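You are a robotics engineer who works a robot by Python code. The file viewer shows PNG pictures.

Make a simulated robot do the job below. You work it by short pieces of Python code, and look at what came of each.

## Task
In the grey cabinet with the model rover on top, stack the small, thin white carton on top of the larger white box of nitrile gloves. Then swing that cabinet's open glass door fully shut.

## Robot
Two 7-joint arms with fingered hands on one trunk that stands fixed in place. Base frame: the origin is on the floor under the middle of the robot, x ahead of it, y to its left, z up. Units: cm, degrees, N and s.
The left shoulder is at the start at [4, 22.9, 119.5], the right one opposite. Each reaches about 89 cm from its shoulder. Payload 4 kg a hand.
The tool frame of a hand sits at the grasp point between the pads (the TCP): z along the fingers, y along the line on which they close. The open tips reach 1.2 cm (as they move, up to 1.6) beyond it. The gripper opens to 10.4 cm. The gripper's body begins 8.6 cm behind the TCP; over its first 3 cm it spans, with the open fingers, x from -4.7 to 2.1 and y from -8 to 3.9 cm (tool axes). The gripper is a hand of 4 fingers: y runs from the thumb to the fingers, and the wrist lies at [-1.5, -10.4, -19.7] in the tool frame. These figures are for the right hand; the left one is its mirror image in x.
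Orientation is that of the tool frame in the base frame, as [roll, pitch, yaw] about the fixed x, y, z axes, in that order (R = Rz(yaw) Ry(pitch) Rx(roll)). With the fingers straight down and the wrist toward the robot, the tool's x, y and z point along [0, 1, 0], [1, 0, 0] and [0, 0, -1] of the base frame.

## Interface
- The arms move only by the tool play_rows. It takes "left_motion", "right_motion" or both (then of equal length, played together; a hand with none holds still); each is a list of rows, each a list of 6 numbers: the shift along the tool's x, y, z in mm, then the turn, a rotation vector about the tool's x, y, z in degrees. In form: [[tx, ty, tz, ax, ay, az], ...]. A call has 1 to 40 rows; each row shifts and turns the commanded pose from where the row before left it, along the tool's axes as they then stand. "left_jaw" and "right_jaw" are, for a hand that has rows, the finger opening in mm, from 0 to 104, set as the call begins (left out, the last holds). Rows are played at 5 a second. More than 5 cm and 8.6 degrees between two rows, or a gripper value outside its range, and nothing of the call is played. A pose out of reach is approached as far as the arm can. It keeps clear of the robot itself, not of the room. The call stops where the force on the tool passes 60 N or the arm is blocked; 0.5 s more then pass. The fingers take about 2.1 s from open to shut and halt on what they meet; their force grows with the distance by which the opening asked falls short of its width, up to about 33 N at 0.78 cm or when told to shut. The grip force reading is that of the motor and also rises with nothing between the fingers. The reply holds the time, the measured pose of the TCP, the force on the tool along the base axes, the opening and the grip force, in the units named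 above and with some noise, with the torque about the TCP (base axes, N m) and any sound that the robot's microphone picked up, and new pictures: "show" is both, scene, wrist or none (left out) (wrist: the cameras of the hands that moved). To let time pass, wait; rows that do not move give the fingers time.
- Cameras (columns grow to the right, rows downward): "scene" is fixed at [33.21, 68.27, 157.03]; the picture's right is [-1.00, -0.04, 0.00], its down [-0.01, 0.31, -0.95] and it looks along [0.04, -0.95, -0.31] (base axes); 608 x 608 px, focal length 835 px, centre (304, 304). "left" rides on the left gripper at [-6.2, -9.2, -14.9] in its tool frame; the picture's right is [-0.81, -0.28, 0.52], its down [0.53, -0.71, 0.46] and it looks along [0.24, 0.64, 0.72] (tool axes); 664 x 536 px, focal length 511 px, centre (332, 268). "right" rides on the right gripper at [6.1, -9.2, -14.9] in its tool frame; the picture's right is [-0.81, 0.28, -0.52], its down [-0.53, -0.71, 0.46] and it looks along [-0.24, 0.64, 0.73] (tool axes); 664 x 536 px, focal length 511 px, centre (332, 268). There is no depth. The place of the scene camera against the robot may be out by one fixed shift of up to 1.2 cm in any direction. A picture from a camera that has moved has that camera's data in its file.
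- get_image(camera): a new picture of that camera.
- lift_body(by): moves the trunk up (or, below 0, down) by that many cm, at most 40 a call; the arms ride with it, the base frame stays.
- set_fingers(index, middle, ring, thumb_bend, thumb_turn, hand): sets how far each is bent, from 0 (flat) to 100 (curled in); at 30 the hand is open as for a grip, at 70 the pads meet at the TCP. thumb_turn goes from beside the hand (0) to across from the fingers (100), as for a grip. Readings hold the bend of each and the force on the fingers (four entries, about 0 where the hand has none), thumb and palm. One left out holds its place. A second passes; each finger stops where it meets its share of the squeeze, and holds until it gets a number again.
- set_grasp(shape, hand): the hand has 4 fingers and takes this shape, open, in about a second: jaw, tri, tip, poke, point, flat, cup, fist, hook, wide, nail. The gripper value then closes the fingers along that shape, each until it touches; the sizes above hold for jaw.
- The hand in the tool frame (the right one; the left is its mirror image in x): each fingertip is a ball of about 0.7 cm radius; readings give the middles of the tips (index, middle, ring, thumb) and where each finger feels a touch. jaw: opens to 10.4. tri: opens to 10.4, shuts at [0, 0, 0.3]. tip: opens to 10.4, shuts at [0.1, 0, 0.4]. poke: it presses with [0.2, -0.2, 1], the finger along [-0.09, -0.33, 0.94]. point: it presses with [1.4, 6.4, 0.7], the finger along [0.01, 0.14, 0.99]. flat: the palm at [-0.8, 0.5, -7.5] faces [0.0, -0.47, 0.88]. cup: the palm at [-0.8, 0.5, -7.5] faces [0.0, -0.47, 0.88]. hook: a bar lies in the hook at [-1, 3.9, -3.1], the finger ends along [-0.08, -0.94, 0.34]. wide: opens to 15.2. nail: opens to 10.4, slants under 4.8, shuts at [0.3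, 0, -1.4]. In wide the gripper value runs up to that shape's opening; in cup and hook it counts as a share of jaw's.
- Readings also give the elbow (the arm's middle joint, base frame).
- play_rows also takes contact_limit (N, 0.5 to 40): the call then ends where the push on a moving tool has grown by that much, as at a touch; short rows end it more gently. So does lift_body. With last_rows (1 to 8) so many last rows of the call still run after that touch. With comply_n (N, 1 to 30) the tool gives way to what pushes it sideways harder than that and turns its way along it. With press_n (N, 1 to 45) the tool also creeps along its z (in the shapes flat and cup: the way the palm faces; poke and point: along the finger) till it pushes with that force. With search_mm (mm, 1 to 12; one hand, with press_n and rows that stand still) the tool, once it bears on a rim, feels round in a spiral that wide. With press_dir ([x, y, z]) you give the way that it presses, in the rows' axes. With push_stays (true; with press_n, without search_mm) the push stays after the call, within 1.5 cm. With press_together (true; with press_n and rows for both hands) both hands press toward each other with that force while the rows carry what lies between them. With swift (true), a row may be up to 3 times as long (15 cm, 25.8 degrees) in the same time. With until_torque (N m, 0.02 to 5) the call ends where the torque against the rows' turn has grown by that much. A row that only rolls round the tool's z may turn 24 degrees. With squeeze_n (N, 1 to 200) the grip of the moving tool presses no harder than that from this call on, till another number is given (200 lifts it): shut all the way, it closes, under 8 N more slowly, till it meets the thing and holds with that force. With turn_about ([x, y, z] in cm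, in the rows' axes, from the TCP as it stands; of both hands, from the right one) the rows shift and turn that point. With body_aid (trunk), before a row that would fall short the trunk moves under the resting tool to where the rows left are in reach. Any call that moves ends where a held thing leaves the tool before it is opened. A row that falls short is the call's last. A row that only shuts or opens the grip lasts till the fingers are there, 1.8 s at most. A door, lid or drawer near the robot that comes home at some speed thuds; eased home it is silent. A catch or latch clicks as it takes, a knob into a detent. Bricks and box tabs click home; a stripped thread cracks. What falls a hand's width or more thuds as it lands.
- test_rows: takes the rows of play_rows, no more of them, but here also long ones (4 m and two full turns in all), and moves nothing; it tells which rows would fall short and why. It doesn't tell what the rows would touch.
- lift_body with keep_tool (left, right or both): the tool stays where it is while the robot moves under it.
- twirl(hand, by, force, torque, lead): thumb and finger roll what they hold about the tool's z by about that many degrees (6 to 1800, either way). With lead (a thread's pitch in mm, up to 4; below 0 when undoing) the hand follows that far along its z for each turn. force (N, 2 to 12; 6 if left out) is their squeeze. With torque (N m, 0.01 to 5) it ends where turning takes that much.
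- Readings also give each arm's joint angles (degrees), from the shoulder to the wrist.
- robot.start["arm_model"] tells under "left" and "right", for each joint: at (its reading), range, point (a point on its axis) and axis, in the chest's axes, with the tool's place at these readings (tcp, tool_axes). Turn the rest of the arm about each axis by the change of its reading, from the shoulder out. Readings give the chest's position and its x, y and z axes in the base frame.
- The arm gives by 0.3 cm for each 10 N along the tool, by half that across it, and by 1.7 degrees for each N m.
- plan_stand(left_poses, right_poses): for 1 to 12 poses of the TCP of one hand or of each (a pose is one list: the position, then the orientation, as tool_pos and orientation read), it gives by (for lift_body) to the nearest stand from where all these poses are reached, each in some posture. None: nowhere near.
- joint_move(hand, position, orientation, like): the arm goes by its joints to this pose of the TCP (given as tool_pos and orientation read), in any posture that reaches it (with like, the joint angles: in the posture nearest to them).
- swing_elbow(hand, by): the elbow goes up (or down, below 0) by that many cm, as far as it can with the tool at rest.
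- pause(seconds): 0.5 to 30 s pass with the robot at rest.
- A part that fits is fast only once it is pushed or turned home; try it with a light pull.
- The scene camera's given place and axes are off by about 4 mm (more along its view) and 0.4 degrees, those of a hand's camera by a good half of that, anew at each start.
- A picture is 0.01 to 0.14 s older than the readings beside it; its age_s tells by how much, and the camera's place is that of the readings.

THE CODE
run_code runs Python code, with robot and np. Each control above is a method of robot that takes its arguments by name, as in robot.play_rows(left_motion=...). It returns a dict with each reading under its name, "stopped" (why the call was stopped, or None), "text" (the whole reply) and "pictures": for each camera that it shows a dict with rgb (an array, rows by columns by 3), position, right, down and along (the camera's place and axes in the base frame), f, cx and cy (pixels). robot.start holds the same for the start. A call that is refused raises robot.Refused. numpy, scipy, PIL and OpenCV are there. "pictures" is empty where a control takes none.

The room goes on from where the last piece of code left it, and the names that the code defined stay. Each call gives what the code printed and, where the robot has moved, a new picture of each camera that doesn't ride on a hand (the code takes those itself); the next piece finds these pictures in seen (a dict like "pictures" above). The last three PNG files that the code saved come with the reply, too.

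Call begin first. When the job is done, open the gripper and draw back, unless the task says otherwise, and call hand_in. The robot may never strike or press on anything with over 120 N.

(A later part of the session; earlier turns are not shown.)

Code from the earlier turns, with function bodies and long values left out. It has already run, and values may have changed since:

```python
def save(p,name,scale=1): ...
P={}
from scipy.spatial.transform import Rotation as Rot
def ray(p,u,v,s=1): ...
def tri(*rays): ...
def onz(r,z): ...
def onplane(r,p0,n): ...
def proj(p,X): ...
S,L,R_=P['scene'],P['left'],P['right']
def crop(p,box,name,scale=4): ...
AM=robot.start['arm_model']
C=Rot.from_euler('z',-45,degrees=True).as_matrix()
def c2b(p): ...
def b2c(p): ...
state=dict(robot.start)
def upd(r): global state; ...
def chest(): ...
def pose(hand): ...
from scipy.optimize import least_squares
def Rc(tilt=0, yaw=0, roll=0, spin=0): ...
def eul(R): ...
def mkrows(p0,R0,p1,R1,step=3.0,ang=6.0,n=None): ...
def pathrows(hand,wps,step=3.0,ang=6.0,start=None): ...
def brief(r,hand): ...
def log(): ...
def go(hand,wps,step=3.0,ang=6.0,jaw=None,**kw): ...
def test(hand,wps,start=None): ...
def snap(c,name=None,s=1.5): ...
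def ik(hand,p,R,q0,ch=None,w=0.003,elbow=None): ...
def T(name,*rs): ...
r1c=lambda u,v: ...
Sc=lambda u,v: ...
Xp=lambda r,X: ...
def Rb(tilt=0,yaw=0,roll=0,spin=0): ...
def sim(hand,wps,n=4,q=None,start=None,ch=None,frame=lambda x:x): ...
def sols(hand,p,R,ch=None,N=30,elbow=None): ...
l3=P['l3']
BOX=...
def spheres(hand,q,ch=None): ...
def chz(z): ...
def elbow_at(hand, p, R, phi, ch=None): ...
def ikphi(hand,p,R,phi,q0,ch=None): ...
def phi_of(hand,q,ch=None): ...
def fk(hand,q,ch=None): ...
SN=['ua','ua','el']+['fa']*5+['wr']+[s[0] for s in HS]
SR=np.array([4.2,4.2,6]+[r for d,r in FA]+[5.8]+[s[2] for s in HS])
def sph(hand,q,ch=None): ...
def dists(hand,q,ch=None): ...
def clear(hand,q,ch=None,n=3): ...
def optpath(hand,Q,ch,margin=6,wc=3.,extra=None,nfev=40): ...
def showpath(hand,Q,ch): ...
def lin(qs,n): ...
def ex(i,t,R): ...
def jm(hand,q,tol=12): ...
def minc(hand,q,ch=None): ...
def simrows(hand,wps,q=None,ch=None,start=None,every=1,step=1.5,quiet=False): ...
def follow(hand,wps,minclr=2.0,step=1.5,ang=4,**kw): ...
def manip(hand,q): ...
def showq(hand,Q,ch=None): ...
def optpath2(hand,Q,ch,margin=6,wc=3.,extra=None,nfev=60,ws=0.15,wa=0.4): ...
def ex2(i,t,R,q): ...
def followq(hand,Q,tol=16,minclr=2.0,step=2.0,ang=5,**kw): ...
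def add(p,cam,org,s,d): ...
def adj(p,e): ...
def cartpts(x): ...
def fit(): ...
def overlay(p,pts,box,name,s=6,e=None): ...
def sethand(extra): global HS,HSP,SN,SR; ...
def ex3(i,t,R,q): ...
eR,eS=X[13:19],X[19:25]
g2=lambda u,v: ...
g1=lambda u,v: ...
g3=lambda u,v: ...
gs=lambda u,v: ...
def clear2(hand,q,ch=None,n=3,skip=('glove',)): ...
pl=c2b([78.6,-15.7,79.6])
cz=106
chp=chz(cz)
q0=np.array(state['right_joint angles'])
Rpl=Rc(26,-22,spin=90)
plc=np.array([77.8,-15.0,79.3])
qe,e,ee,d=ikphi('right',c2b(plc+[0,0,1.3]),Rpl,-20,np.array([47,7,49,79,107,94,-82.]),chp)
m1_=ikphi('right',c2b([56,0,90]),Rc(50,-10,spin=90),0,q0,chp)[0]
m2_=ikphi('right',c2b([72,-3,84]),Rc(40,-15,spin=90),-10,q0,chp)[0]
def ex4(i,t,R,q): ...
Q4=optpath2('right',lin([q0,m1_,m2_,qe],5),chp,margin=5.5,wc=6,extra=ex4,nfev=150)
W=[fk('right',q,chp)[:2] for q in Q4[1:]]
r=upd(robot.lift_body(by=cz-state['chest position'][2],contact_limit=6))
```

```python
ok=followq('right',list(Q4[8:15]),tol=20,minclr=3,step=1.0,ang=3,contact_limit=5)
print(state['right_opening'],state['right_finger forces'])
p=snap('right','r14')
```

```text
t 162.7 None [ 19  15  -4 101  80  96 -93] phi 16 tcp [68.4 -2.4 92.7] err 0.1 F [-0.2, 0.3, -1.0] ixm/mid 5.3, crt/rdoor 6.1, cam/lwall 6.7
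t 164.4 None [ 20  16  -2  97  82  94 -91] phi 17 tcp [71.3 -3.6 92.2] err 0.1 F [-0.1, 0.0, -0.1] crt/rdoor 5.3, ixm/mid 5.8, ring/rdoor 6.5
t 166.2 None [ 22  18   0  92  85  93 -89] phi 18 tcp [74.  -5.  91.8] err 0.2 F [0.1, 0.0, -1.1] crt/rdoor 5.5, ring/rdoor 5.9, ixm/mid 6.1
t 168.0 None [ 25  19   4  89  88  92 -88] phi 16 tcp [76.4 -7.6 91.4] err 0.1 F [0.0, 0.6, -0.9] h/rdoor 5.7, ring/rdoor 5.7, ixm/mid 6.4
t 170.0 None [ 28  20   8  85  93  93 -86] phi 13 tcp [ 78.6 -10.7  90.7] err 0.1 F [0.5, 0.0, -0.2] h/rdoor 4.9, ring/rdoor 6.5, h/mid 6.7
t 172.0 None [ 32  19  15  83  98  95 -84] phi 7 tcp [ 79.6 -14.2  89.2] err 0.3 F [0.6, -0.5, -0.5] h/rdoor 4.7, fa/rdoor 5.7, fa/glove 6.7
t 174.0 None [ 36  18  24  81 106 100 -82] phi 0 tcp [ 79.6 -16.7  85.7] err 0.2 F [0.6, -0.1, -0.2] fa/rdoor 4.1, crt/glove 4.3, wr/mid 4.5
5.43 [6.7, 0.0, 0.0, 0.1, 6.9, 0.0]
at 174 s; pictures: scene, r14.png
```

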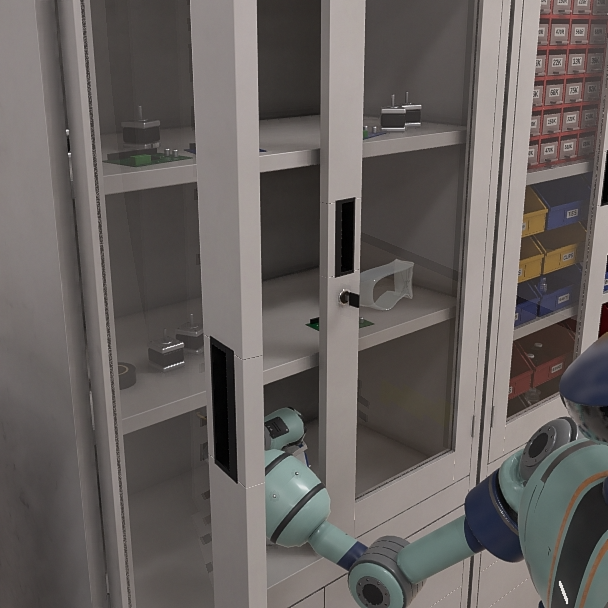

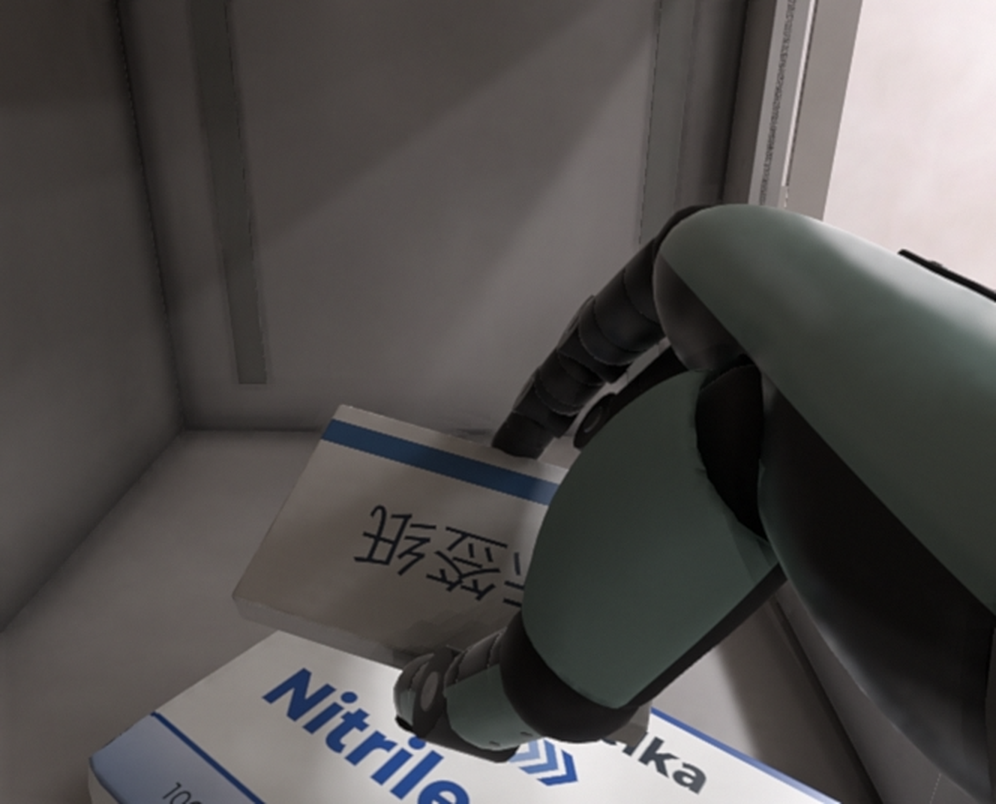

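```python
a14=adj(P['r14'],eR)
T('far left',ray(a14,89,758,1.5),g3(130,185))
T('line far end',ray(a14,152,713,1.5),g3(197,162))
T('a of name',ray(a14,683,777,1.5),g2(718,503),g1(697,523))
q0=np.array(state['right_joint angles'])
W=[(c2b(plc+[0,0,1.5]),Rpl),(c2b(plc),Rpl)];simrows('right',W)
p0,R0=pose('right');pm=(p0+W[0][0])/2;Rm=R0@Rot.from_rotvec(0.5*Rot.from_matrix(R0.T@Rpl).as_rotvec()).as_matrix()
follow('right',[(pm,Rm),W[0]],minclr=0.5,step=0.6,ang=2.5,contact_limit=3)
print(clear2('right',np.array(state['right_joint angles']),n=5))
p=snap('right','r15')
```

```text
far left [ 90.61 -17.62  78.03] [0.46, 0.46]
line far end [ 89.72 -19.58  77.69] [0.43, 0.43]
a of name [ 73.58 -17.4   77.39] [0.04, 0.05, 0.09]
[ 44  14  36  81 116 107 -80] e 0.0 phi -15 tcp [ 78. -15.  81.] wr [72. -2. 98.] el [44. -2. 84.] crt/glove 1.2, wr/mid 1.3, ixt/glove 1.6 min 1.2
[ 43  13  37  80 116 106 -78] e 0.0 phi -15 tcp [ 78. -15.  79.] wr [72. -2. 96.] el [44. -2. 83.] crt/glove -0.3, ixt/glove 0.1, tht/glove 0.2 min -0.3
t 175.7 None [ 42  13  33  82 107 101 -82] phi -12 tcp [ 78.4 -15.8  83.2] err 0.3 F [-0.8, -1.0, -0.2] wr/mid 2.6, crt/glove 2.7, tht/glove 3.2
t 177.3 None [ 46  12  39  80 112 104 -81] phi -19 tcp [ 78.  -15.   80.9] err 0.2 F [0.6, 0.2, -0.8] wr/mid 1.3, crt/glove 1.3, ixt/glove 1.7
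wr/mid 1.3, wr/m2 3.4, fa/rdoor 4.1, h/rdoor 4.1, cam/mid 4.6
at 177 s; pictures: scene, r15.png
```

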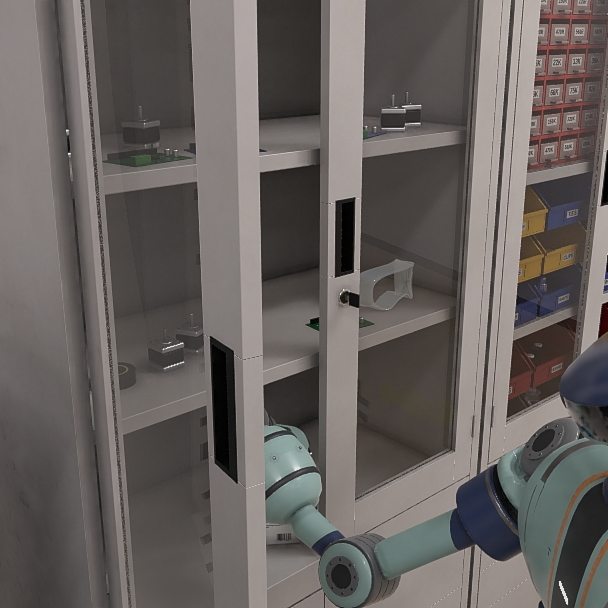

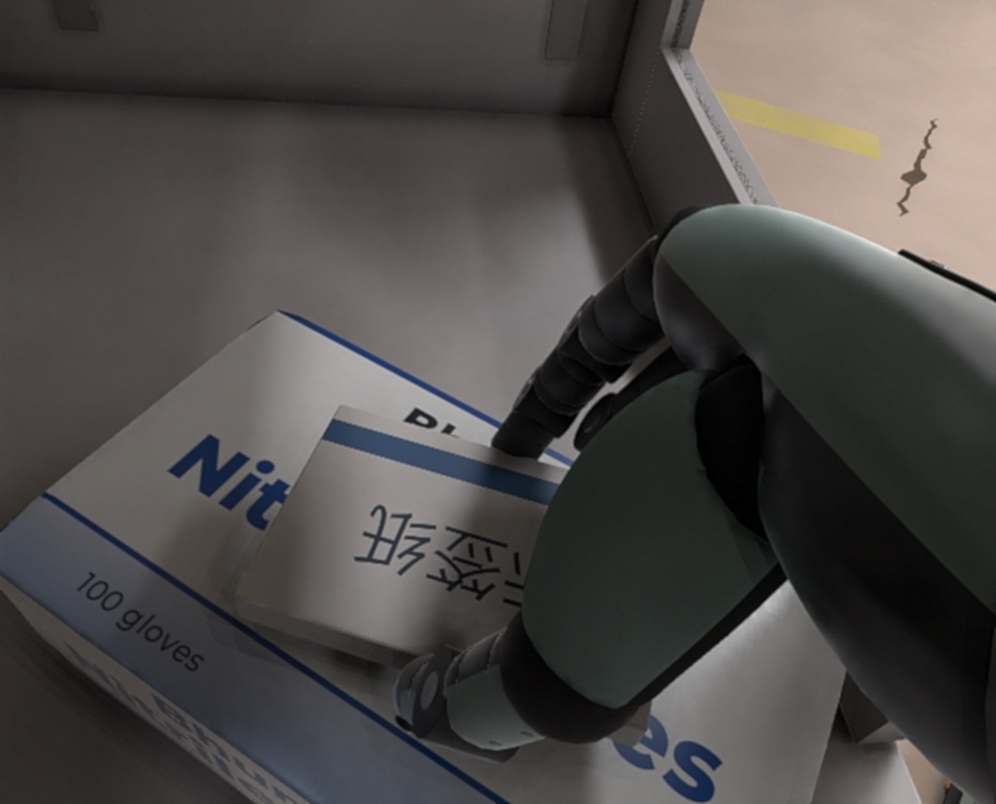

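```python
Rpl=Rc(26,-25,spin=90);plc=np.array([78.5,-15.6,78.9])
follow('right',[(c2b(plc+[0,0,1.1]),Rpl)],minclr=-1,step=0.4,ang=1.5,contact_limit=2.5)
r=go('right',[(c2b(plc+[0,0,-0.9]),Rpl)],step=0.1,contact_limit=2.0)
r2_=upd(robot.pause(seconds=0.6));print(r2_['right_mean force'],r2_['right_finger forces'],r2_.get('right_touch'),r2_['right_wrist_torque'])
print(clear2('right',np.array(state['right_joint angles']),n=5))
p=snap('right','r16')
```

```text
t 178.3 None [ 47  13  40  77 112 104 -77] phi -20 tcp [ 78.5 -15.5  80.1] err 0.1 F [1.0, 0.3, -0.2] crt/glove 0.5, ixt/glove 0.8, tht/glove 0.9
t 180.9 stopped stopped in row 11 (right hand): the force on the tool changed by as much as was asked; the commanded pose now lies on the row's line, as far along as the tool got | cab [ 78.5  -15.73  79.12] base [ 44.38 -66.63  79.12] ori [-179.7, -26.2, -70.1] F [-0.1, -1.0, -0.2] open 5.43 gf 7.2
   q [46.0, 12.4, 40.8, 76.6, 112.2, 103.1, -76.5] elbow cab [43.43 -2.02 84.53] chest [1.38, -0.14, 105.94] ff [6.9, 0.0, 0.0, 0.0, 7.0, 0.1]
    ["right joints allow a turn about the tool's z of: [230.0, -100.0]", "stopped in row 11 (right hand): the force on the tool changed by as much as was asked; the commanded pose now lies on the row's line, as far along as the tool got"]
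[-0.26, -0.05, -0.16] [6.7, 0.0, 0.0, 0.1, 7.0, 0.0] [[-0.06, 2.92, 0.44], None, None, [-0.03, -3.14, 0.37]] [0.05, -0.02, -0.02]
wr/mid 3.0, fa/rdoor 3.5, wr/m2 4.6, h/rdoor 4.7, crt/low 5.7
at 182 s; pictures: scene, r16.png
```

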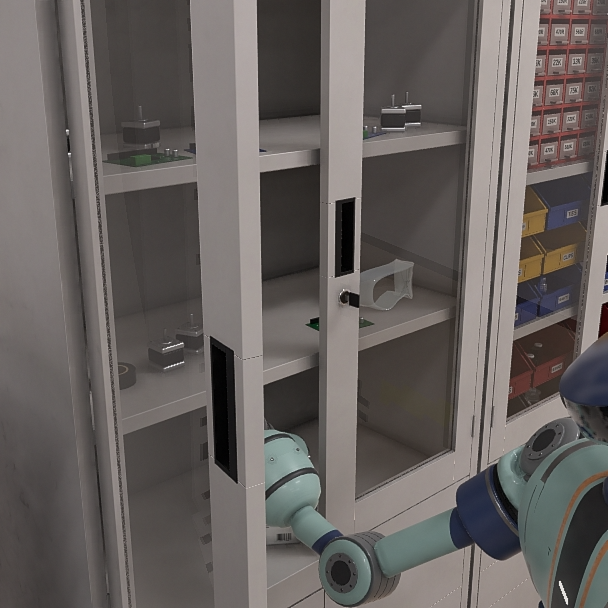

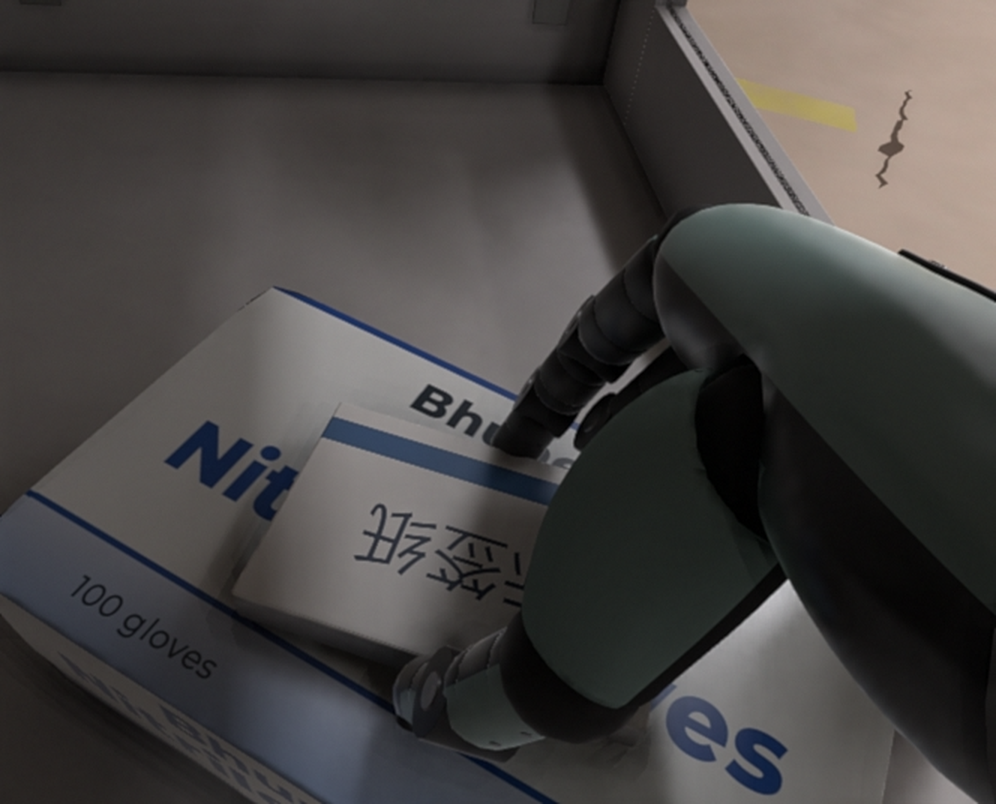

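```python
def shift(hand,dcab,n=1,still=0,**kw):
    R=pose(hand)[1];d=R.T@c2b(dcab)*10/n
    rows=[[float(x) for x in d]+[0,0,0]]*n+[[0]*6]*still
    r=upd(robot.play_rows(**{hand+'_motion':rows},**kw));log()
    print('t',r['time_s'],r['stopped'],'tcp',b2c(pose(hand)[0]),'meanF',r.get(hand+'_mean force'),'F',r[hand+'_force'],'ff',r[hand+'_finger forces'],'open',r[hand+'_opening'],[l for l in r['text'].split('\n') if 'sound' in l or 'heard' in l])
    return r
r=shift('right',[0,0,-0.1],1,5)
```

```text
t 182.8 None tcp [ 78.53 -15.73  79.1 ] meanF [-0.3, 0.19, 1.07] F [-0.3, 0.4, 1.4] ff [7.6, 0.1, 0.0, 0.1, 7.9, 0.0] open 5.43 []
at 183 s; pictures: scene
```

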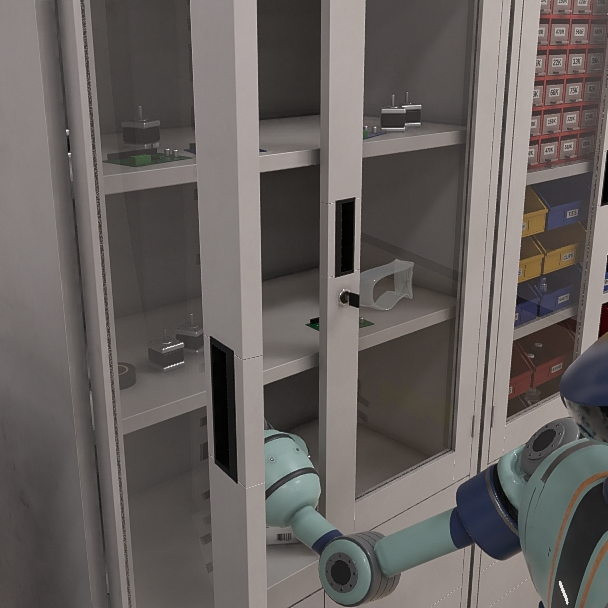

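```python
r=shift('right',[0,0,0.05],1,7,right_jaw=76)
p=snap('right','r17')
r=shift('right',[0,0,1.6],6,2,contact_limit=4)
p=snap('right','r18')
```

```text
t 186.0 None tcp [ 78.59 -15.61  78.99] meanF [-0.02, 0.17, 0.2] F [0.6, -0.1, -0.6] ff [0.0, 0.0, 0.0, 0.1, 0.1, 0.1] open 7.58 []
t 187.9 None tcp [ 78.69 -15.58  80.6 ] meanF [-0.11, -0.17, 0.31] F [0.2, 0.7, 0.9] ff [0.0, 0.1, 0.0, 0.0, 0.0, 0.0] open 7.58 []
at 188 s; pictures: scene, r17.png, r18.png
```

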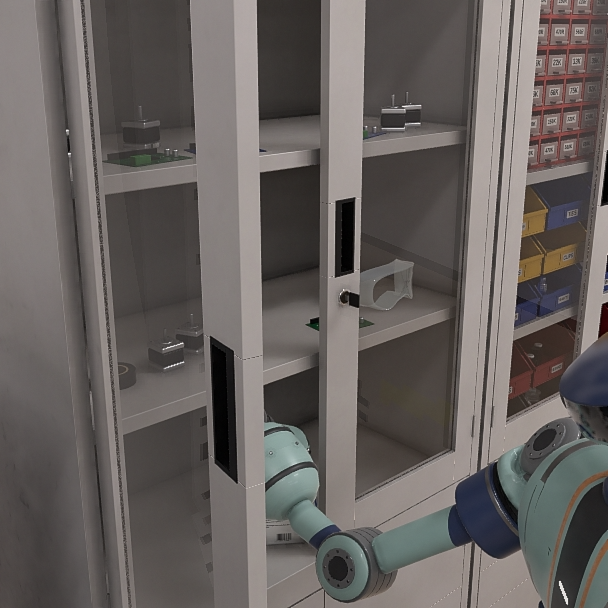

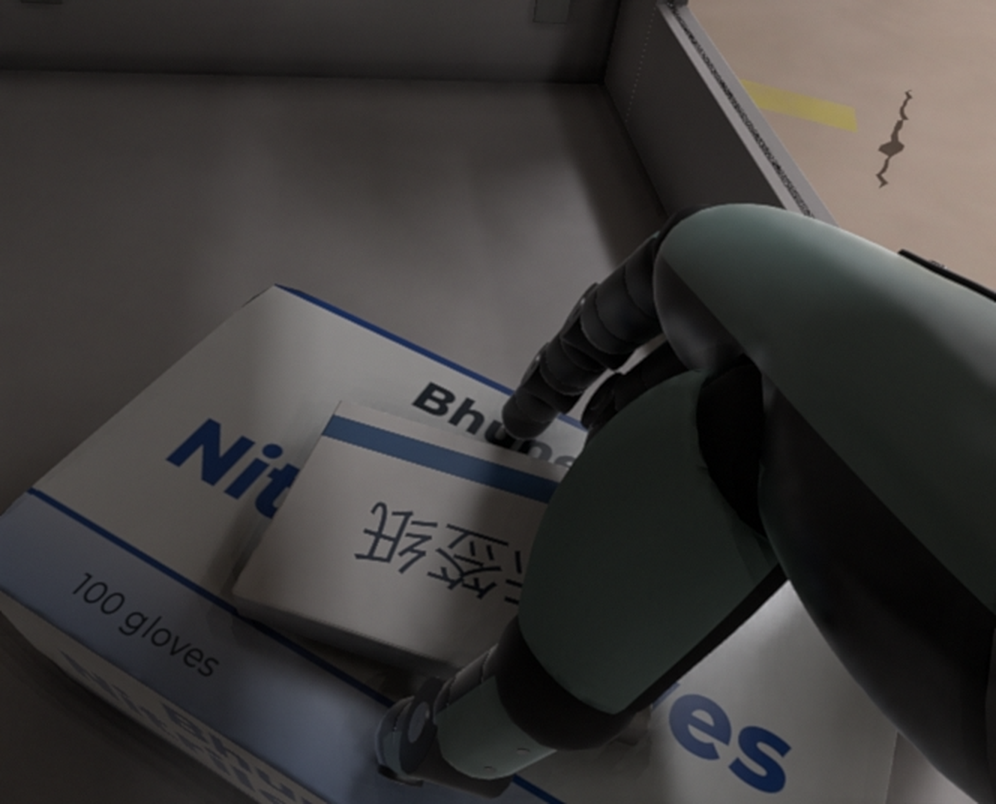

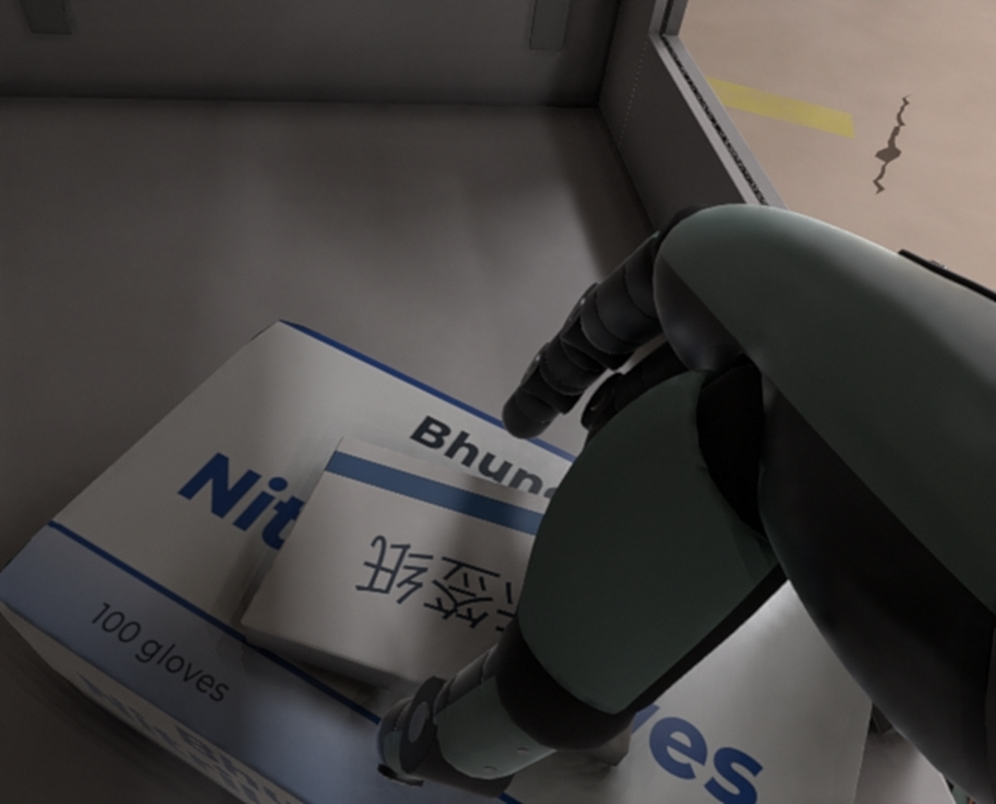

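```python
sethand([])
BOX['carton']=([73,-20.5,70],[84,-10.8,79.2])
print(state['right_joint angles'],clear('right',np.array(state['right_joint angles']),n=5))
Wb=[(pm,Rm)]+[fk('right',q,chp)[:2] for q in Q4[14::-1]]
simrows('right',Wb)
ok=follow('right',Wb[:9],minclr=1.0,step=1.0,ang=3,contact_limit=4)
```

```text
[47.2, 12.7, 40.3, 77.3, 111.3, 104.1, -78.1] ixt/carton 0.4, tht/carton 0.4, ixt/glove 1.4, tht/glove 1.4, wr/mid 1.5
[ 42  13  33  81 107 100 -82] e 0.0 phi -13 tcp [ 79. -16.  83.] wr [72.  1. 97.] el [43. -2. 83.] tht/carton 2.2, wr/mid 2.6, tht/glove 3.2 min 0.9
[ 39  15  27  81 102  96 -82] e 0.0 phi -5 tcp [ 80. -16.  86.] wr [71.  2. 95.] el [43. -4. 82.] tht/carton 3.9, wr/mid 4.4, h/rdoor 4.8 min 2.6
[ 33  16  18  82  94  92 -84] e 0.0 phi 3 tcp [ 80. -14.  89.] wr [69.  5. 92.] el [42. -6. 80.] h/rdoor 5.0, tht/carton 6.1, fa/rdoor 6.7 min 4.3
[ 29  16  12  84  89  90 -86] e 0.0 phi 8 tcp [ 79. -10.  91.] wr [66.  8. 89.] el [40. -7. 78.] h/rdoor 5.3, ring/rdoor 6.7, h/mid 6.7 min 4.9
[ 26  16   7  88  85  89 -87] e 0.0 phi 11 tcp [77. -7. 92.] wr [63. 10. 88.] el [39. -8. 77.] ring/rdoor 6.1, h/rdoor 6.2, ixm/mid 6.4 min 5.4
[ 23  14   4  91  81  90 -89] e 0.0 phi 12 tcp [74. -5. 92.] wr [60. 12. 87.] el [37. -8. 76.] ixm/mid 6.0, ring/rdoor 6.3, h/mid 6.5 min 6.0
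[ 21  13   1  96  79  91 -90] e 0.0 phi 12 tcp [71. -3. 92.] wr [57. 13. 87.] el [36. -8. 75.] ixm/mid 5.7, h/mid 6.3, ring/rdoor 7.0 min 5.7
[ 19  11  -1 100  77  92 -92] e 0.0 phi 11 tcp [68. -2. 93.] wr [54. 14. 87.] el [34. -7. 75.] ixm/mid 5.3, cam/lwall 6.2, h/mid 6.8 min 5.3
[ 18   9  -2 105  75  94 -94] e 0.0 phi 9 tcp [66. -2. 93.] wr [51. 15. 88.] el [33. -7. 74.] ixm/mid 5.6, wr/ldoor 6.1, cam/lwall 6.2 min 5.3
[ 17   6  -4 110  73  95 -95] e 0.0 phi 7 tcp [63. -2. 94.] wr [49. 15. 90.] el [31. -6. 74.] wr/ldoor 5.7, ixm/mid 6.7, ixt/mid 6.8 min 5.7
[ 17   4  -5 114  72  97 -96] e 0.0 phi 5 tcp [61. -2. 95.] wr [46. 15. 91.] el [30. -6. 74.] wr/ldoor 5.7, cam/ldoor 7.2, ixt/rdoor 7.3 min 5.7
[ 17   3  -5 119  72  98 -98] e 0.0 phi 4 tcp [59. -2. 96.] wr [45. 15. 94.] el [30. -5. 74.] wr/ldoor 5.9, ixt/rdoor 7.5, cam/ldoor 7.8 min 5.8
[ 18   1  -6 124  71  98 -99] e 0.0 phi 3 tcp [57. -3. 98.] wr [43. 14. 97.] el [30. -4. 74.] wr/ldoor 6.4, ixt/rdoor 7.9, el/self 8.3 min 6.2
[  21    1   -6  128   71   98 -101] e 0.0 phi 2 tcp [ 56.  -4. 101.] wr [ 42.  13. 100.] el [30. -2. 75.] wr/ldoor 7.2, ixt/rdoor 8.2, el/self 8.8 min 6.8
[  24    0   -6  132   72   98 -102] e 0.0 phi 2 tcp [ 55.  -5. 103.] wr [ 41.  12. 103.] el [31. -1. 76.] wr/ldoor 8.3, tht/mid 8.5, ixt/rdoor 8.5 min 7.7
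[  28    0   -6  135   73   97 -104] e 0.0 phi 2 tcp [ 54.  -5. 106.] wr [ 39.  11. 106.] el [33.  1. 77.] tht/mid 8.5, ixt/rdoor 8.8, wr/ldoor 9.5 min 8.4
t 189.6 None [ 42  12  34  81 106 100 -83] phi -13 tcp [ 78.6 -15.8  83.2] err 0.1 F [-0.1, 0.2, -0.3] tht/carton 2.2, wr/mid 2.6, tht/glove 3.2
t 191.2 None [ 38  14  28  82 101  96 -83] phi -6 tcp [ 79.4 -16.5  85.9] err 0.1 F [0.3, 0.1, -0.3] tht/carton 4.0, wr/mid 4.3, h/rdoor 4.6
t 193.3 None [ 34  16  18  82  94  92 -84] phi 2 tcp [ 80.  -13.9  89.2] err 0.2 F [-0.2, -1.1, -0.4] h/rdoor 5.1, tht/carton 6.0, fa/rdoor 6.8
t 195.3 None [ 29  16  12  85  88  89 -86] phi 7 tcp [ 78.6 -10.4  90.6] err 0.2 F [0.2, 0.4, -0.2] h/rdoor 5.1, ring/rdoor 6.4, h/mid 6.9
t 197.2 None [ 25  16   7  88  84  89 -87] phi 11 tcp [76.4 -7.4 91.4] err 0.2 F [-0.3, -0.9, -0.8] ring/rdoor 5.7, h/rdoor 5.9, ixm/mid 6.4
t 199.0 None [ 23  14   4  92  81  89 -89] phi 12 tcp [74.1 -5.1 92. ] err 0.2 F [0.2, 0.6, 0.0] ixm/mid 6.0, ring/rdoor 6.0, h/mid 6.5
t 200.8 None [ 21  13   1  96  79  90 -91] phi 12 tcp [71.3 -3.2 92.5] err 0.2 F [1.0, -1.1, 0.5] ixm/mid 5.4, h/mid 6.0, ring/rdoor 6.9
t 202.4 None [ 19  12  -2 101  78  93 -92] phi 12 tcp [68.4 -2.2 92.8] err 0.0 F [0.4, 0.3, -0.4] ixm/mid 5.2, cam/lwall 6.3, h/mid 6.7
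t 203.9 None [ 18  10  -3 105  76  95 -94] phi 11 tcp [65.7 -1.8 93.4] err 0.1 F [-0.4, -0.5, -0.4] ixm/mid 5.5, wr/ldoor 6.3, cam/lwall 6.4
at 204 s; pictures: scene
```

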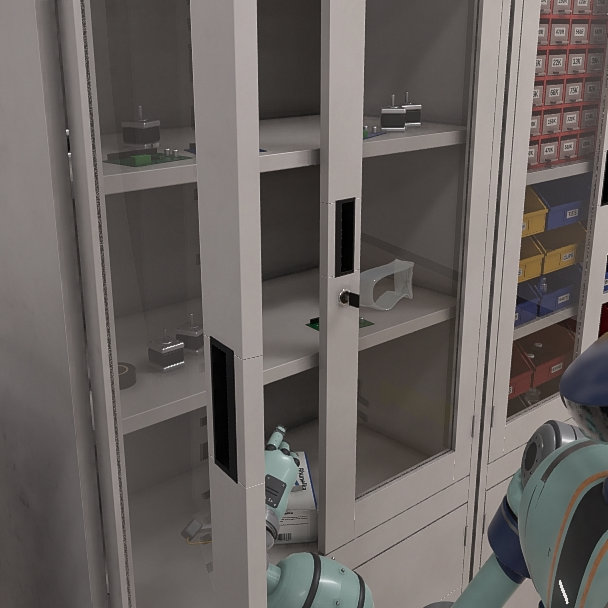

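```python
ok=follow('right',Wb[9:],minclr=3.0,step=1.5,ang=3,contact_limit=5)
S3=robot.get_image(camera='scene')['pictures']['scene'];crop(S3,(240,420,360,580),'c1.png',6)
```

```text
t 205.5 None [ 17   8  -4 110  74  97 -95] phi 9 tcp [63.2 -1.5 94.1] err 0.2 F [0.5, 0.1, -0.5] wr/ldoor 5.7, ixm/mid 6.7, ixt/mid 6.8
t 207.0 None [ 16   6  -6 115  73  98 -97] phi 8 tcp [60.5 -1.9 95.1] err 0.2 F [1.0, 0.6, 0.4] wr/ldoor 5.8, ixt/rdoor 7.2, cam/ldoor 7.3
t 208.4 None [ 16   4  -6 119  72  99 -98] phi 6 tcp [58.7 -2.3 96.2] err 0.1 F [0.0, -0.9, -0.4] wr/ldoor 6.0, ixt/rdoor 7.5, cam/ldoor 7.8
t 210.1 None [  18    4   -7  124   72  100 -100] phi 5 tcp [57.  -2.9 98.2] err 0.1 F [0.6, 0.4, 1.2] wr/ldoor 6.5, ixt/rdoor 7.8, cam/ldoor 8.7
t 211.7 None [  21    2   -7  128   72  100 -101] phi 4 tcp [ 56.2  -3.8 100.6] err 0.2 F [0.1, 0.0, -0.8] wr/ldoor 7.4, ixt/rdoor 8.0, ixt/mid 9.3
t 213.5 None [  24    2   -7  132   72   98 -102] phi 4 tcp [ 54.9  -4.4 103.4] err 0.2 F [0.1, -0.1, 0.2] wr/ldoor 8.3, tht/mid 8.6, ixt/rdoor 8.7
t 215.1 None [  28    1   -7  136   73   98 -104] phi 4 tcp [ 54.4  -5.6 105.9] err 0.3 F [0.5, -0.8, -0.8] tht/mid 8.5, ixt/rdoor 8.8, wr/ldoor 9.6
at 215 s; pictures: scene, c1.png
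```

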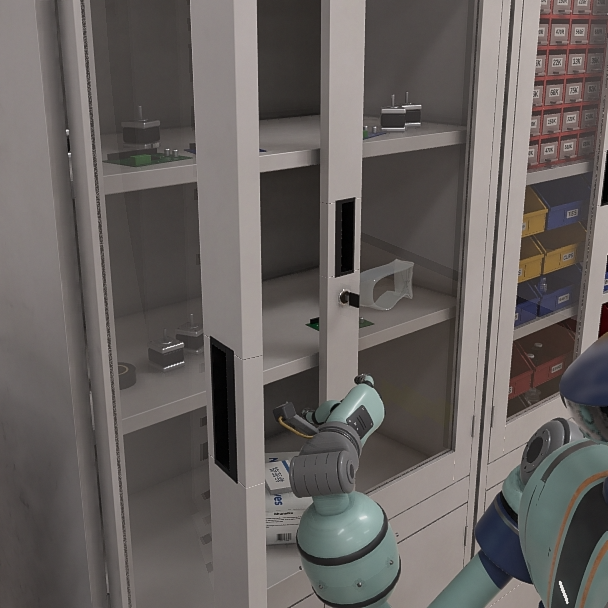

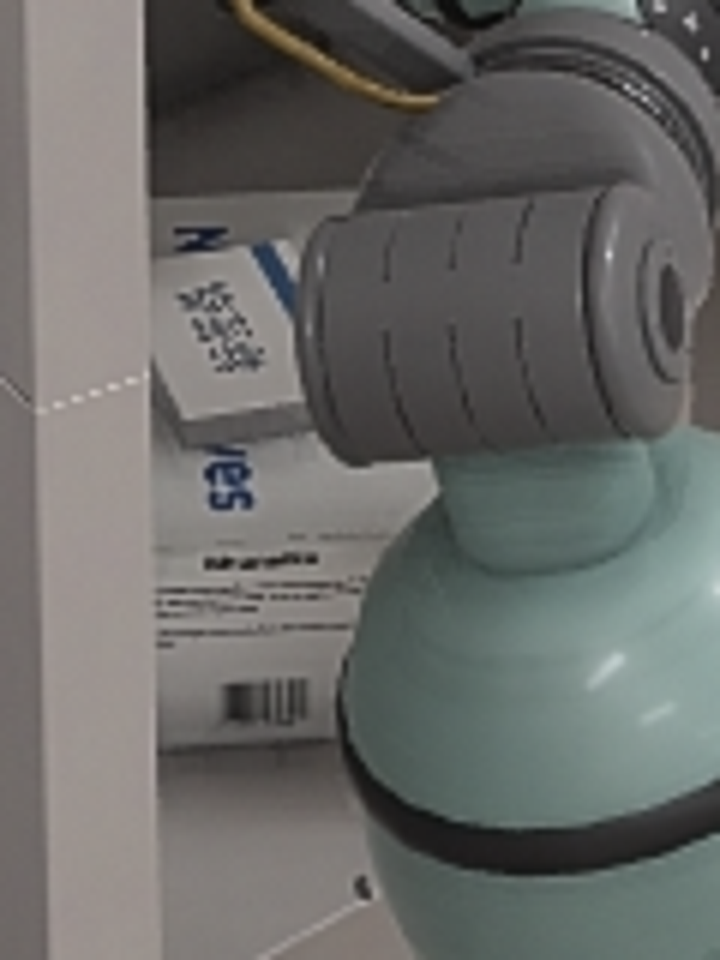

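```python
crop(S3,(190,320,290,500),'c1.png',5)
crop(S3,(50,100,130,220),'c2.png',7)
aS=adj(S3,eS)
print('right handle z', Xp(ray(aS,672,402,2),63.05),Xp(ray(aS,672,553,2),63.05),Xp(ray(aS,722,395,2),63.05),Xp(ray(aS,657,407,2),63.05))
print('hinge side',[Xp(ray(aS,*uv,2),63.0) for uv in [(135,265),(140,310),(183,795),(120,10),(215,1200)]])
T('hinge',ray(aS,135,265,2),ray(L,905,175,1.5))
print('right door far edge',Xp(ray(aS,947,860,2),63.0))
T('cab left corner bottom',ray(l3,740,675,1.5),ray(adj(R_,eR),190,478,1.5),ray(L,945,410,1.5))
T('door inner glass corner',ray(L,915,420,1.5),ray(adj(R_,eR),155,450,1.5))
T('cup',ray(l3,566,578,1.5),ray(L,633,540,1.5))
```

```text
right handle z [ 63.05 -14.23 132.3 ] [ 63.05 -14.41 120.55] [ 63.05 -19.59 132.13] [ 63.05 -12.69 132.14]
hinge side [array([ 63.  ,  27.93, 145.72]), array([ 63.  ,  27.87, 143.21]), array([ 63.  ,  27.87, 113.34]), array([ 63.  ,  27.49, 159.14]), array([63.  , 28.15, 83.58])]
hinge [ 46.98  26.23 141.01] [10.69, 10.69]
right door far edge [ 63.   -52.94  81.31]
cab left corner bottom [62.72 25.87 72.02] [0.79, 0.3, 0.62]
door inner glass corner [58.37 27.94 77.98] [0.03, 0.03]
cup [ 27.84  29.26 130.96] [2.61, 2.61]
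at 215 s; pictures: c1.png, c2.png
```

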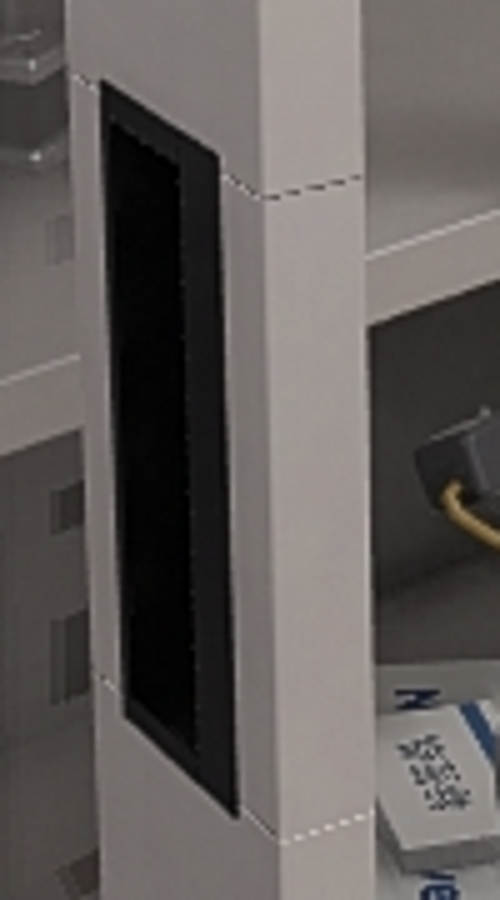

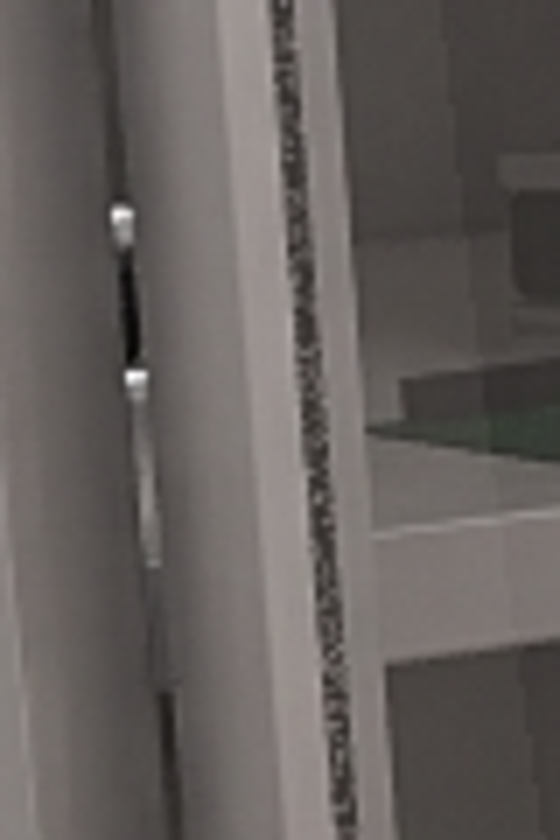

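```python
sc=lambda u,v:ray(aS,190+u/5,320+v/5)
H=np.array([62.9,27.6])
for nm,uv,z in [('outer top',(266,198),132.15),('inner top',(362,177),132.15),('glass top',(72,75),132.15),('outer bot',(281,841),120.55),('inner bot',(372,815),120.55),('glass bot',(97,677),120.55)]:
    p=b2c(onz(sc(*uv),z));d=p[:2]-H;print(nm,p,'r %.1f alpha %.1f'%(np.linalg.norm(d),np.degrees(np.arctan2(-d[0],-d[1]))))
print(state['left_joint angles'],state['left_tool_pos'],state['chest position'])
r=upd(robot.set_grasp(shape='poke',hand='left'));print(r['left_fingertips'],r['left_bend'])
p=snap('left')
```

```text
outer top [ 23.31  34.76 132.15] r 40.2 alpha 100.3
inner top [ 22.98  33.09 132.15] r 40.3 alpha 97.8
glass top [ 29.86  33.75 132.15] r 33.6 alpha 100.5
outer bot [ 23.58  34.59 120.55] r 39.9 alpha 100.1
inner bot [ 23.21  32.94 120.55] r 40.0 alpha 97.7
glass bot [ 30.19  33.52 120.55] r 33.2 alpha 100.3
[113.9, 106.7, -98.4, 126.1, 61.9, -62.4, 39.0] [43.96, 51.56, 94.81] [1.48, -0.0, 106.04]
[[-0.16, 0.36, 0.37], [0.86, -0.31, -4.27], [2.55, -0.74, -5.17], [-1.1, 0.06, -3.89]] [70.0, 90.0, 93.0, 100.0, 94.0]
at 217 s; pictures: scene, left.png
```

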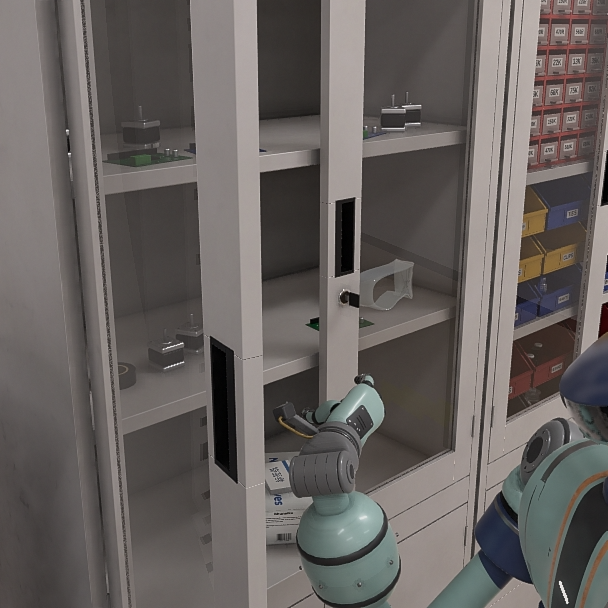

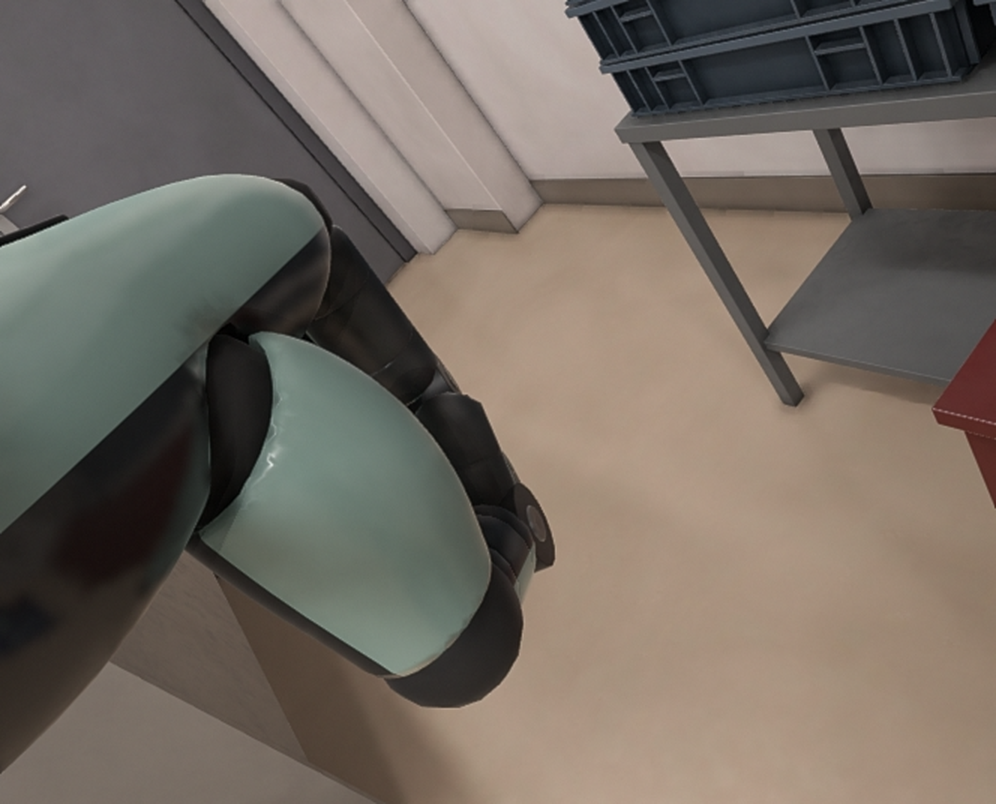

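```python
for k in ['ldoor','carton','glove','m1','m1s','m2','m2s','tape','back','lwall','top','mid']: BOX.pop(k,None)
BOX['cab']=([62.7,-200,0],[106,29.5,180]);BOX.pop('rdoor');BOX.pop('low')
BOX['red']=([15,55,0],[70,85,67])
ALPHA=[100.2]
def doorfr(a):
    a=np.radians(a);return np.array([-np.sin(a),-np.cos(a),0]),np.array([-np.cos(a),np.sin(a),0])
def dpt(a,r,z,off=0):
    e,n=doorfr(a);return np.array([H[0],H[1],z])+r*e+off*n
HS0=[('h',[-1.5,-6.5,-14.5],4.3),('h',[-1.3,-2,-11],3.8),('h',[-1.2,1.5,-8],3.5),('th',[0.5,-3.5,-7.5],2.4),('cam',[6.3,-9.8,-15.6],2.8),('thm',[1.1,-1.5,-4],1.5),('cur',[-1,1.5,-4],1.6),('cur',[-2.8,1.8,-4.5],1.6)]
sethand([])
def dists(hand,q,ch=None,alpha=None):
    s,t,R=sph(hand,q,ch);p=s@C
    lo=np.array([b[0] for b in BOX.values()]);hi=np.array([b[1] for b in BOX.values()])
    e=np.maximum(lo[None]-p[:,None],p[:,None]-hi[None])
    D=np.linalg.norm(np.maximum(e,0),axis=2)+np.minimum(e.max(axis=2),0)-SR[:,None]
    ee,nn=doorfr(ALPHA[0] if alpha is None else alpha);d=p-[H[0],H[1],0];pl=np.c_[d@ee,d@nn,p[:,2]]
    e=np.maximum(np.array([0,-2,71.5])-pl,pl-np.array([40.3,0,180]));Dd=np.linalg.norm(np.maximum(e,0),axis=1)+np.minimum(e.max(axis=1),0)-SR
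    cp=(ch or chest())[0]
    z=np.clip(s[:,2],0,cp[2]+22);ds=np.linalg.norm(s-np.c_[np.full(len(s),1.),np.zeros(len(s)),z],axis=1)-14-SR;ds[:2]+=5
    return np.c_[D,Dd,ds],t,R
def clear(hand,q,ch=None,n=3,alpha=None):
    D=dists(hand,q,ch,alpha)[0];names=list(BOX)+['door','self'];res=[];sn=set()
    for k in np.argsort(D,axis=None):
        i,j=divmod(k,D.shape[1])
        if (SN[i],names[j]) not in sn: sn.add((SN[i],names[j]));res.append('%s/%s %.1f'%(SN[i],names[j],D[i,j]))
        if len(res)==n:break
    return ', '.join(res)
TIP={'poke':(np.array([0.16,0.36,0.37]),np.array([-0.09,-0.33,0.94])),'point':(np.array([1.4,6.3,0.0]),np.array([0.01,0.14,0.99]))}
def pushopt(hand,shape,als,zc,ch,Qi,r=36.7,maxang=40,q2min=None):
    from scipy.sparse import lil_matrix
    m=np.array([1 if hand=='right' else -1,1,1]);tp,fd=TIP[shape][0]*m,TIP[shape][1]*m;rg=np.array(AM[hand]['range'],float);N=len(als)
    marg=np.where(np.isin(SN,['thm','cur','th']),2.0,5.0)[:,None]
    def one(q,a):
        D,t,R=dists(hand,q,ch,a);n=doorfr(a)[1];an=np.degrees(np.arccos(np.clip(-b2c(R@fd)@n,-1,1)))
        lim=q2min if q2min is not None else 3+10/(1+np.exp(-(q[0]-44)/3))
        return np.concatenate([5*(b2c(t+R@tp)-dpt(a,r,zc,0.7)),[0.3*max(0,an-maxang),0.02*an,1.0*max(0,lim-q[1]),0.2*max(0,30-abs(q[5])),0.3*max(0,30-q[3])],np.sqrt((np.maximum(0,marg-D)**4).sum(1)+1e-9),0.4*np.maximum(0,10-np.minimum(q-rg[:,0],rg[:,1]-q))])
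    nr=len(one(Qi[0],als[0]))
    def f(x):
        Q=x.reshape(-1,7);return np.concatenate([one(q,a) for q,a in zip(Q,als)]+[0.12*np.diff(Q,axis=0).ravel()])
    Sp=lil_matrix((N*nr+(N-1)*7,N*7))
    for i in range(N):
        Sp[i*nr:(i+1)*nr,i*7:i*7+7]=1
        for k in range(7):
            if i<N-1:Sp[N*nr+i*7+k,i*7+k]=1
            if i>0:Sp[N*nr+(i-1)*7+k,i*7+k]=1
    s=least_squares(f,np.array(Qi,float).ravel(),jac_sparsity=Sp,max_nfev=120);Q=s.x.reshape(-1,7)
    return Q,s.cost
def showpush(hand,shape,als,Q,zc,ch,r=36.7):
    m=np.array([1 if hand=='right' else -1,1,1]);tp,fd=TIP[shape][0]*m,TIP[shape][1]*m
    for a,q in zip(als,Q):
        t,R,pts,_=fk(hand,q,ch);n=doorfr(a)[1]
        print('a',a,np.round(q).astype(int),'err %.1f ang %d'%(np.linalg.norm(b2c(t+R@tp)-dpt(a,r,zc,.7)),np.degrees(np.arccos(-b2c(R@fd)@n))),'sv %.2f'%manip(hand,q),'wr',np.round(pts[5]),'el',np.round(pts[3]),clear(hand,q,ch,alpha=a))
als=[100,90,80,70,60,50,42,35,30]
for cz_,zc,qi in [(120,105,[30,30,-40,90,0,-40,0]),(120,105,[90,40,-90,90,60,-50,40])]:
    Q,c=pushopt('left','point',als,zc,chz(cz_),[qi]*len(als));print(c);showpush('left','point',als,Q,zc,chz(cz_))
```

```text
12.16513283983494
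a 100 [ 27  55 -33 117 124 -51  -6] err 0.0 ang 40 sv 0.39 wr [ 42.  31. 107.] el [ 17.  50. 102.] cur/door 3.0, thm/door 4.0, h/door 4.7
a 90 [ 26  51 -36 121 122 -51  -7] err 0.0 ang 28 sv 0.39 wr [ 40.  27. 106.] el [ 18.  49. 100.] cur/door 4.1, thm/door 4.8, h/door 5.8
a 80 [ 26  45 -40 124 119 -49  -9] err 0.0 ang 21 sv 0.37 wr [ 38.  22. 105.] el [18. 46. 98.] cur/door 4.9, thm/door 5.6, h/door 6.6
a 70 [ 25  37 -46 124 113 -46 -10] err 0.0 ang 21 sv 0.34 wr [ 37.  16. 103.] el [19. 42. 95.] cur/door 5.2, thm/door 6.4, h/door 6.8
a 60 [ 26  28 -53 122 106 -42 -11] err 0.0 ang 26 sv 0.30 wr [ 35.  10. 101.] el [21. 37. 92.] cur/door 5.1, h/door 6.5, thm/door 6.9
a 50 [ 27  18 -59 117  99 -37 -12] err 0.0 ang 32 sv 0.26 wr [ 34.   4. 100.] el [22. 31. 91.] cur/door 4.8, h/door 6.0, thm/door 7.2
a 42 [ 29  11 -63 112  92 -33 -13] err 0.0 ang 37 sv 0.22 wr [ 33.  -1. 100.] el [23. 27. 90.] cur/door 4.4, h/door 5.5, thm/door 7.2
a 35 [ 32   5 -66 107  85 -29 -13] err 0.0 ang 40 sv 0.19 wr [ 33.  -6. 101.] el [24. 23. 91.] cur/door 3.9, h/door 5.1, thm/door 7.1
a 30 [ 35   2 -69 103  79 -24 -13] err 0.1 ang 41 sv 0.15 wr [ 33.  -8. 101.] el [26. 21. 92.] cur/door 3.8, h/door 5.0, thm/door 7.0
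12.16910151220113
a 100 [ 27  55 -32 117 123 -50  -5] err 0.0 ang 40 sv 0.39 wr [ 42.  31. 107.] el [ 17.  50. 102.] cur/door 3.0, thm/door 4.0, h/door 4.7
a 90 [ 26  51 -36 122 122 -51  -6] err 0.0 ang 28 sv 0.39 wr [ 40.  27. 106.] el [ 17.  49. 100.] cur/door 4.0, thm/door 4.8, h/door 5.8
a 80 [ 26  45 -40 124 118 -49  -8] err 0.0 ang 22 sv 0.37 wr [ 38.  22. 105.] el [18. 46. 98.] cur/door 4.9, thm/door 5.6, h/door 6.6
a 70 [ 25  37 -46 125 113 -46  -9] err 0.0 ang 21 sv 0.34 wr [ 37.  17. 103.] el [19. 42. 95.] cur/door 5.2, thm/door 6.4, h/door 6.8
a 60 [ 26  28 -53 122 106 -42 -10] err 0.0 ang 26 sv 0.30 wr [ 35.  10. 101.] el [21. 37. 92.] cur/door 5.1, h/door 6.5, thm/door 6.9
a 50 [ 27  18 -59 118  98 -37 -11] err 0.0 ang 32 sv 0.25 wr [ 34.   4. 100.] el [22. 31. 91.] cur/door 4.8, h/door 6.0, thm/door 7.2
a 42 [ 29  11 -63 113  91 -33 -12] err 0.0 ang 37 sv 0.22 wr [ 33.  -1. 100.] el [23. 27. 90.] cur/door 4.4, h/door 5.5, thm/door 7.2
a 35 [ 31   5 -66 107  84 -29 -12] err 0.0 ang 40 sv 0.18 wr [ 33.  -6. 101.] el [24. 23. 91.] cur/door 4.0, h/door 5.1, thm/door 7.1
a 30 [ 34   2 -69 103  78 -24 -12] err 0.1 ang 41 sv 0.15 wr [ 33.  -8. 101.] el [26. 21. 92.] cur/door 3.8, h/door 5.0, thm/door 7.0
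at 217 s; pictures: none, as the robot has not moved
```

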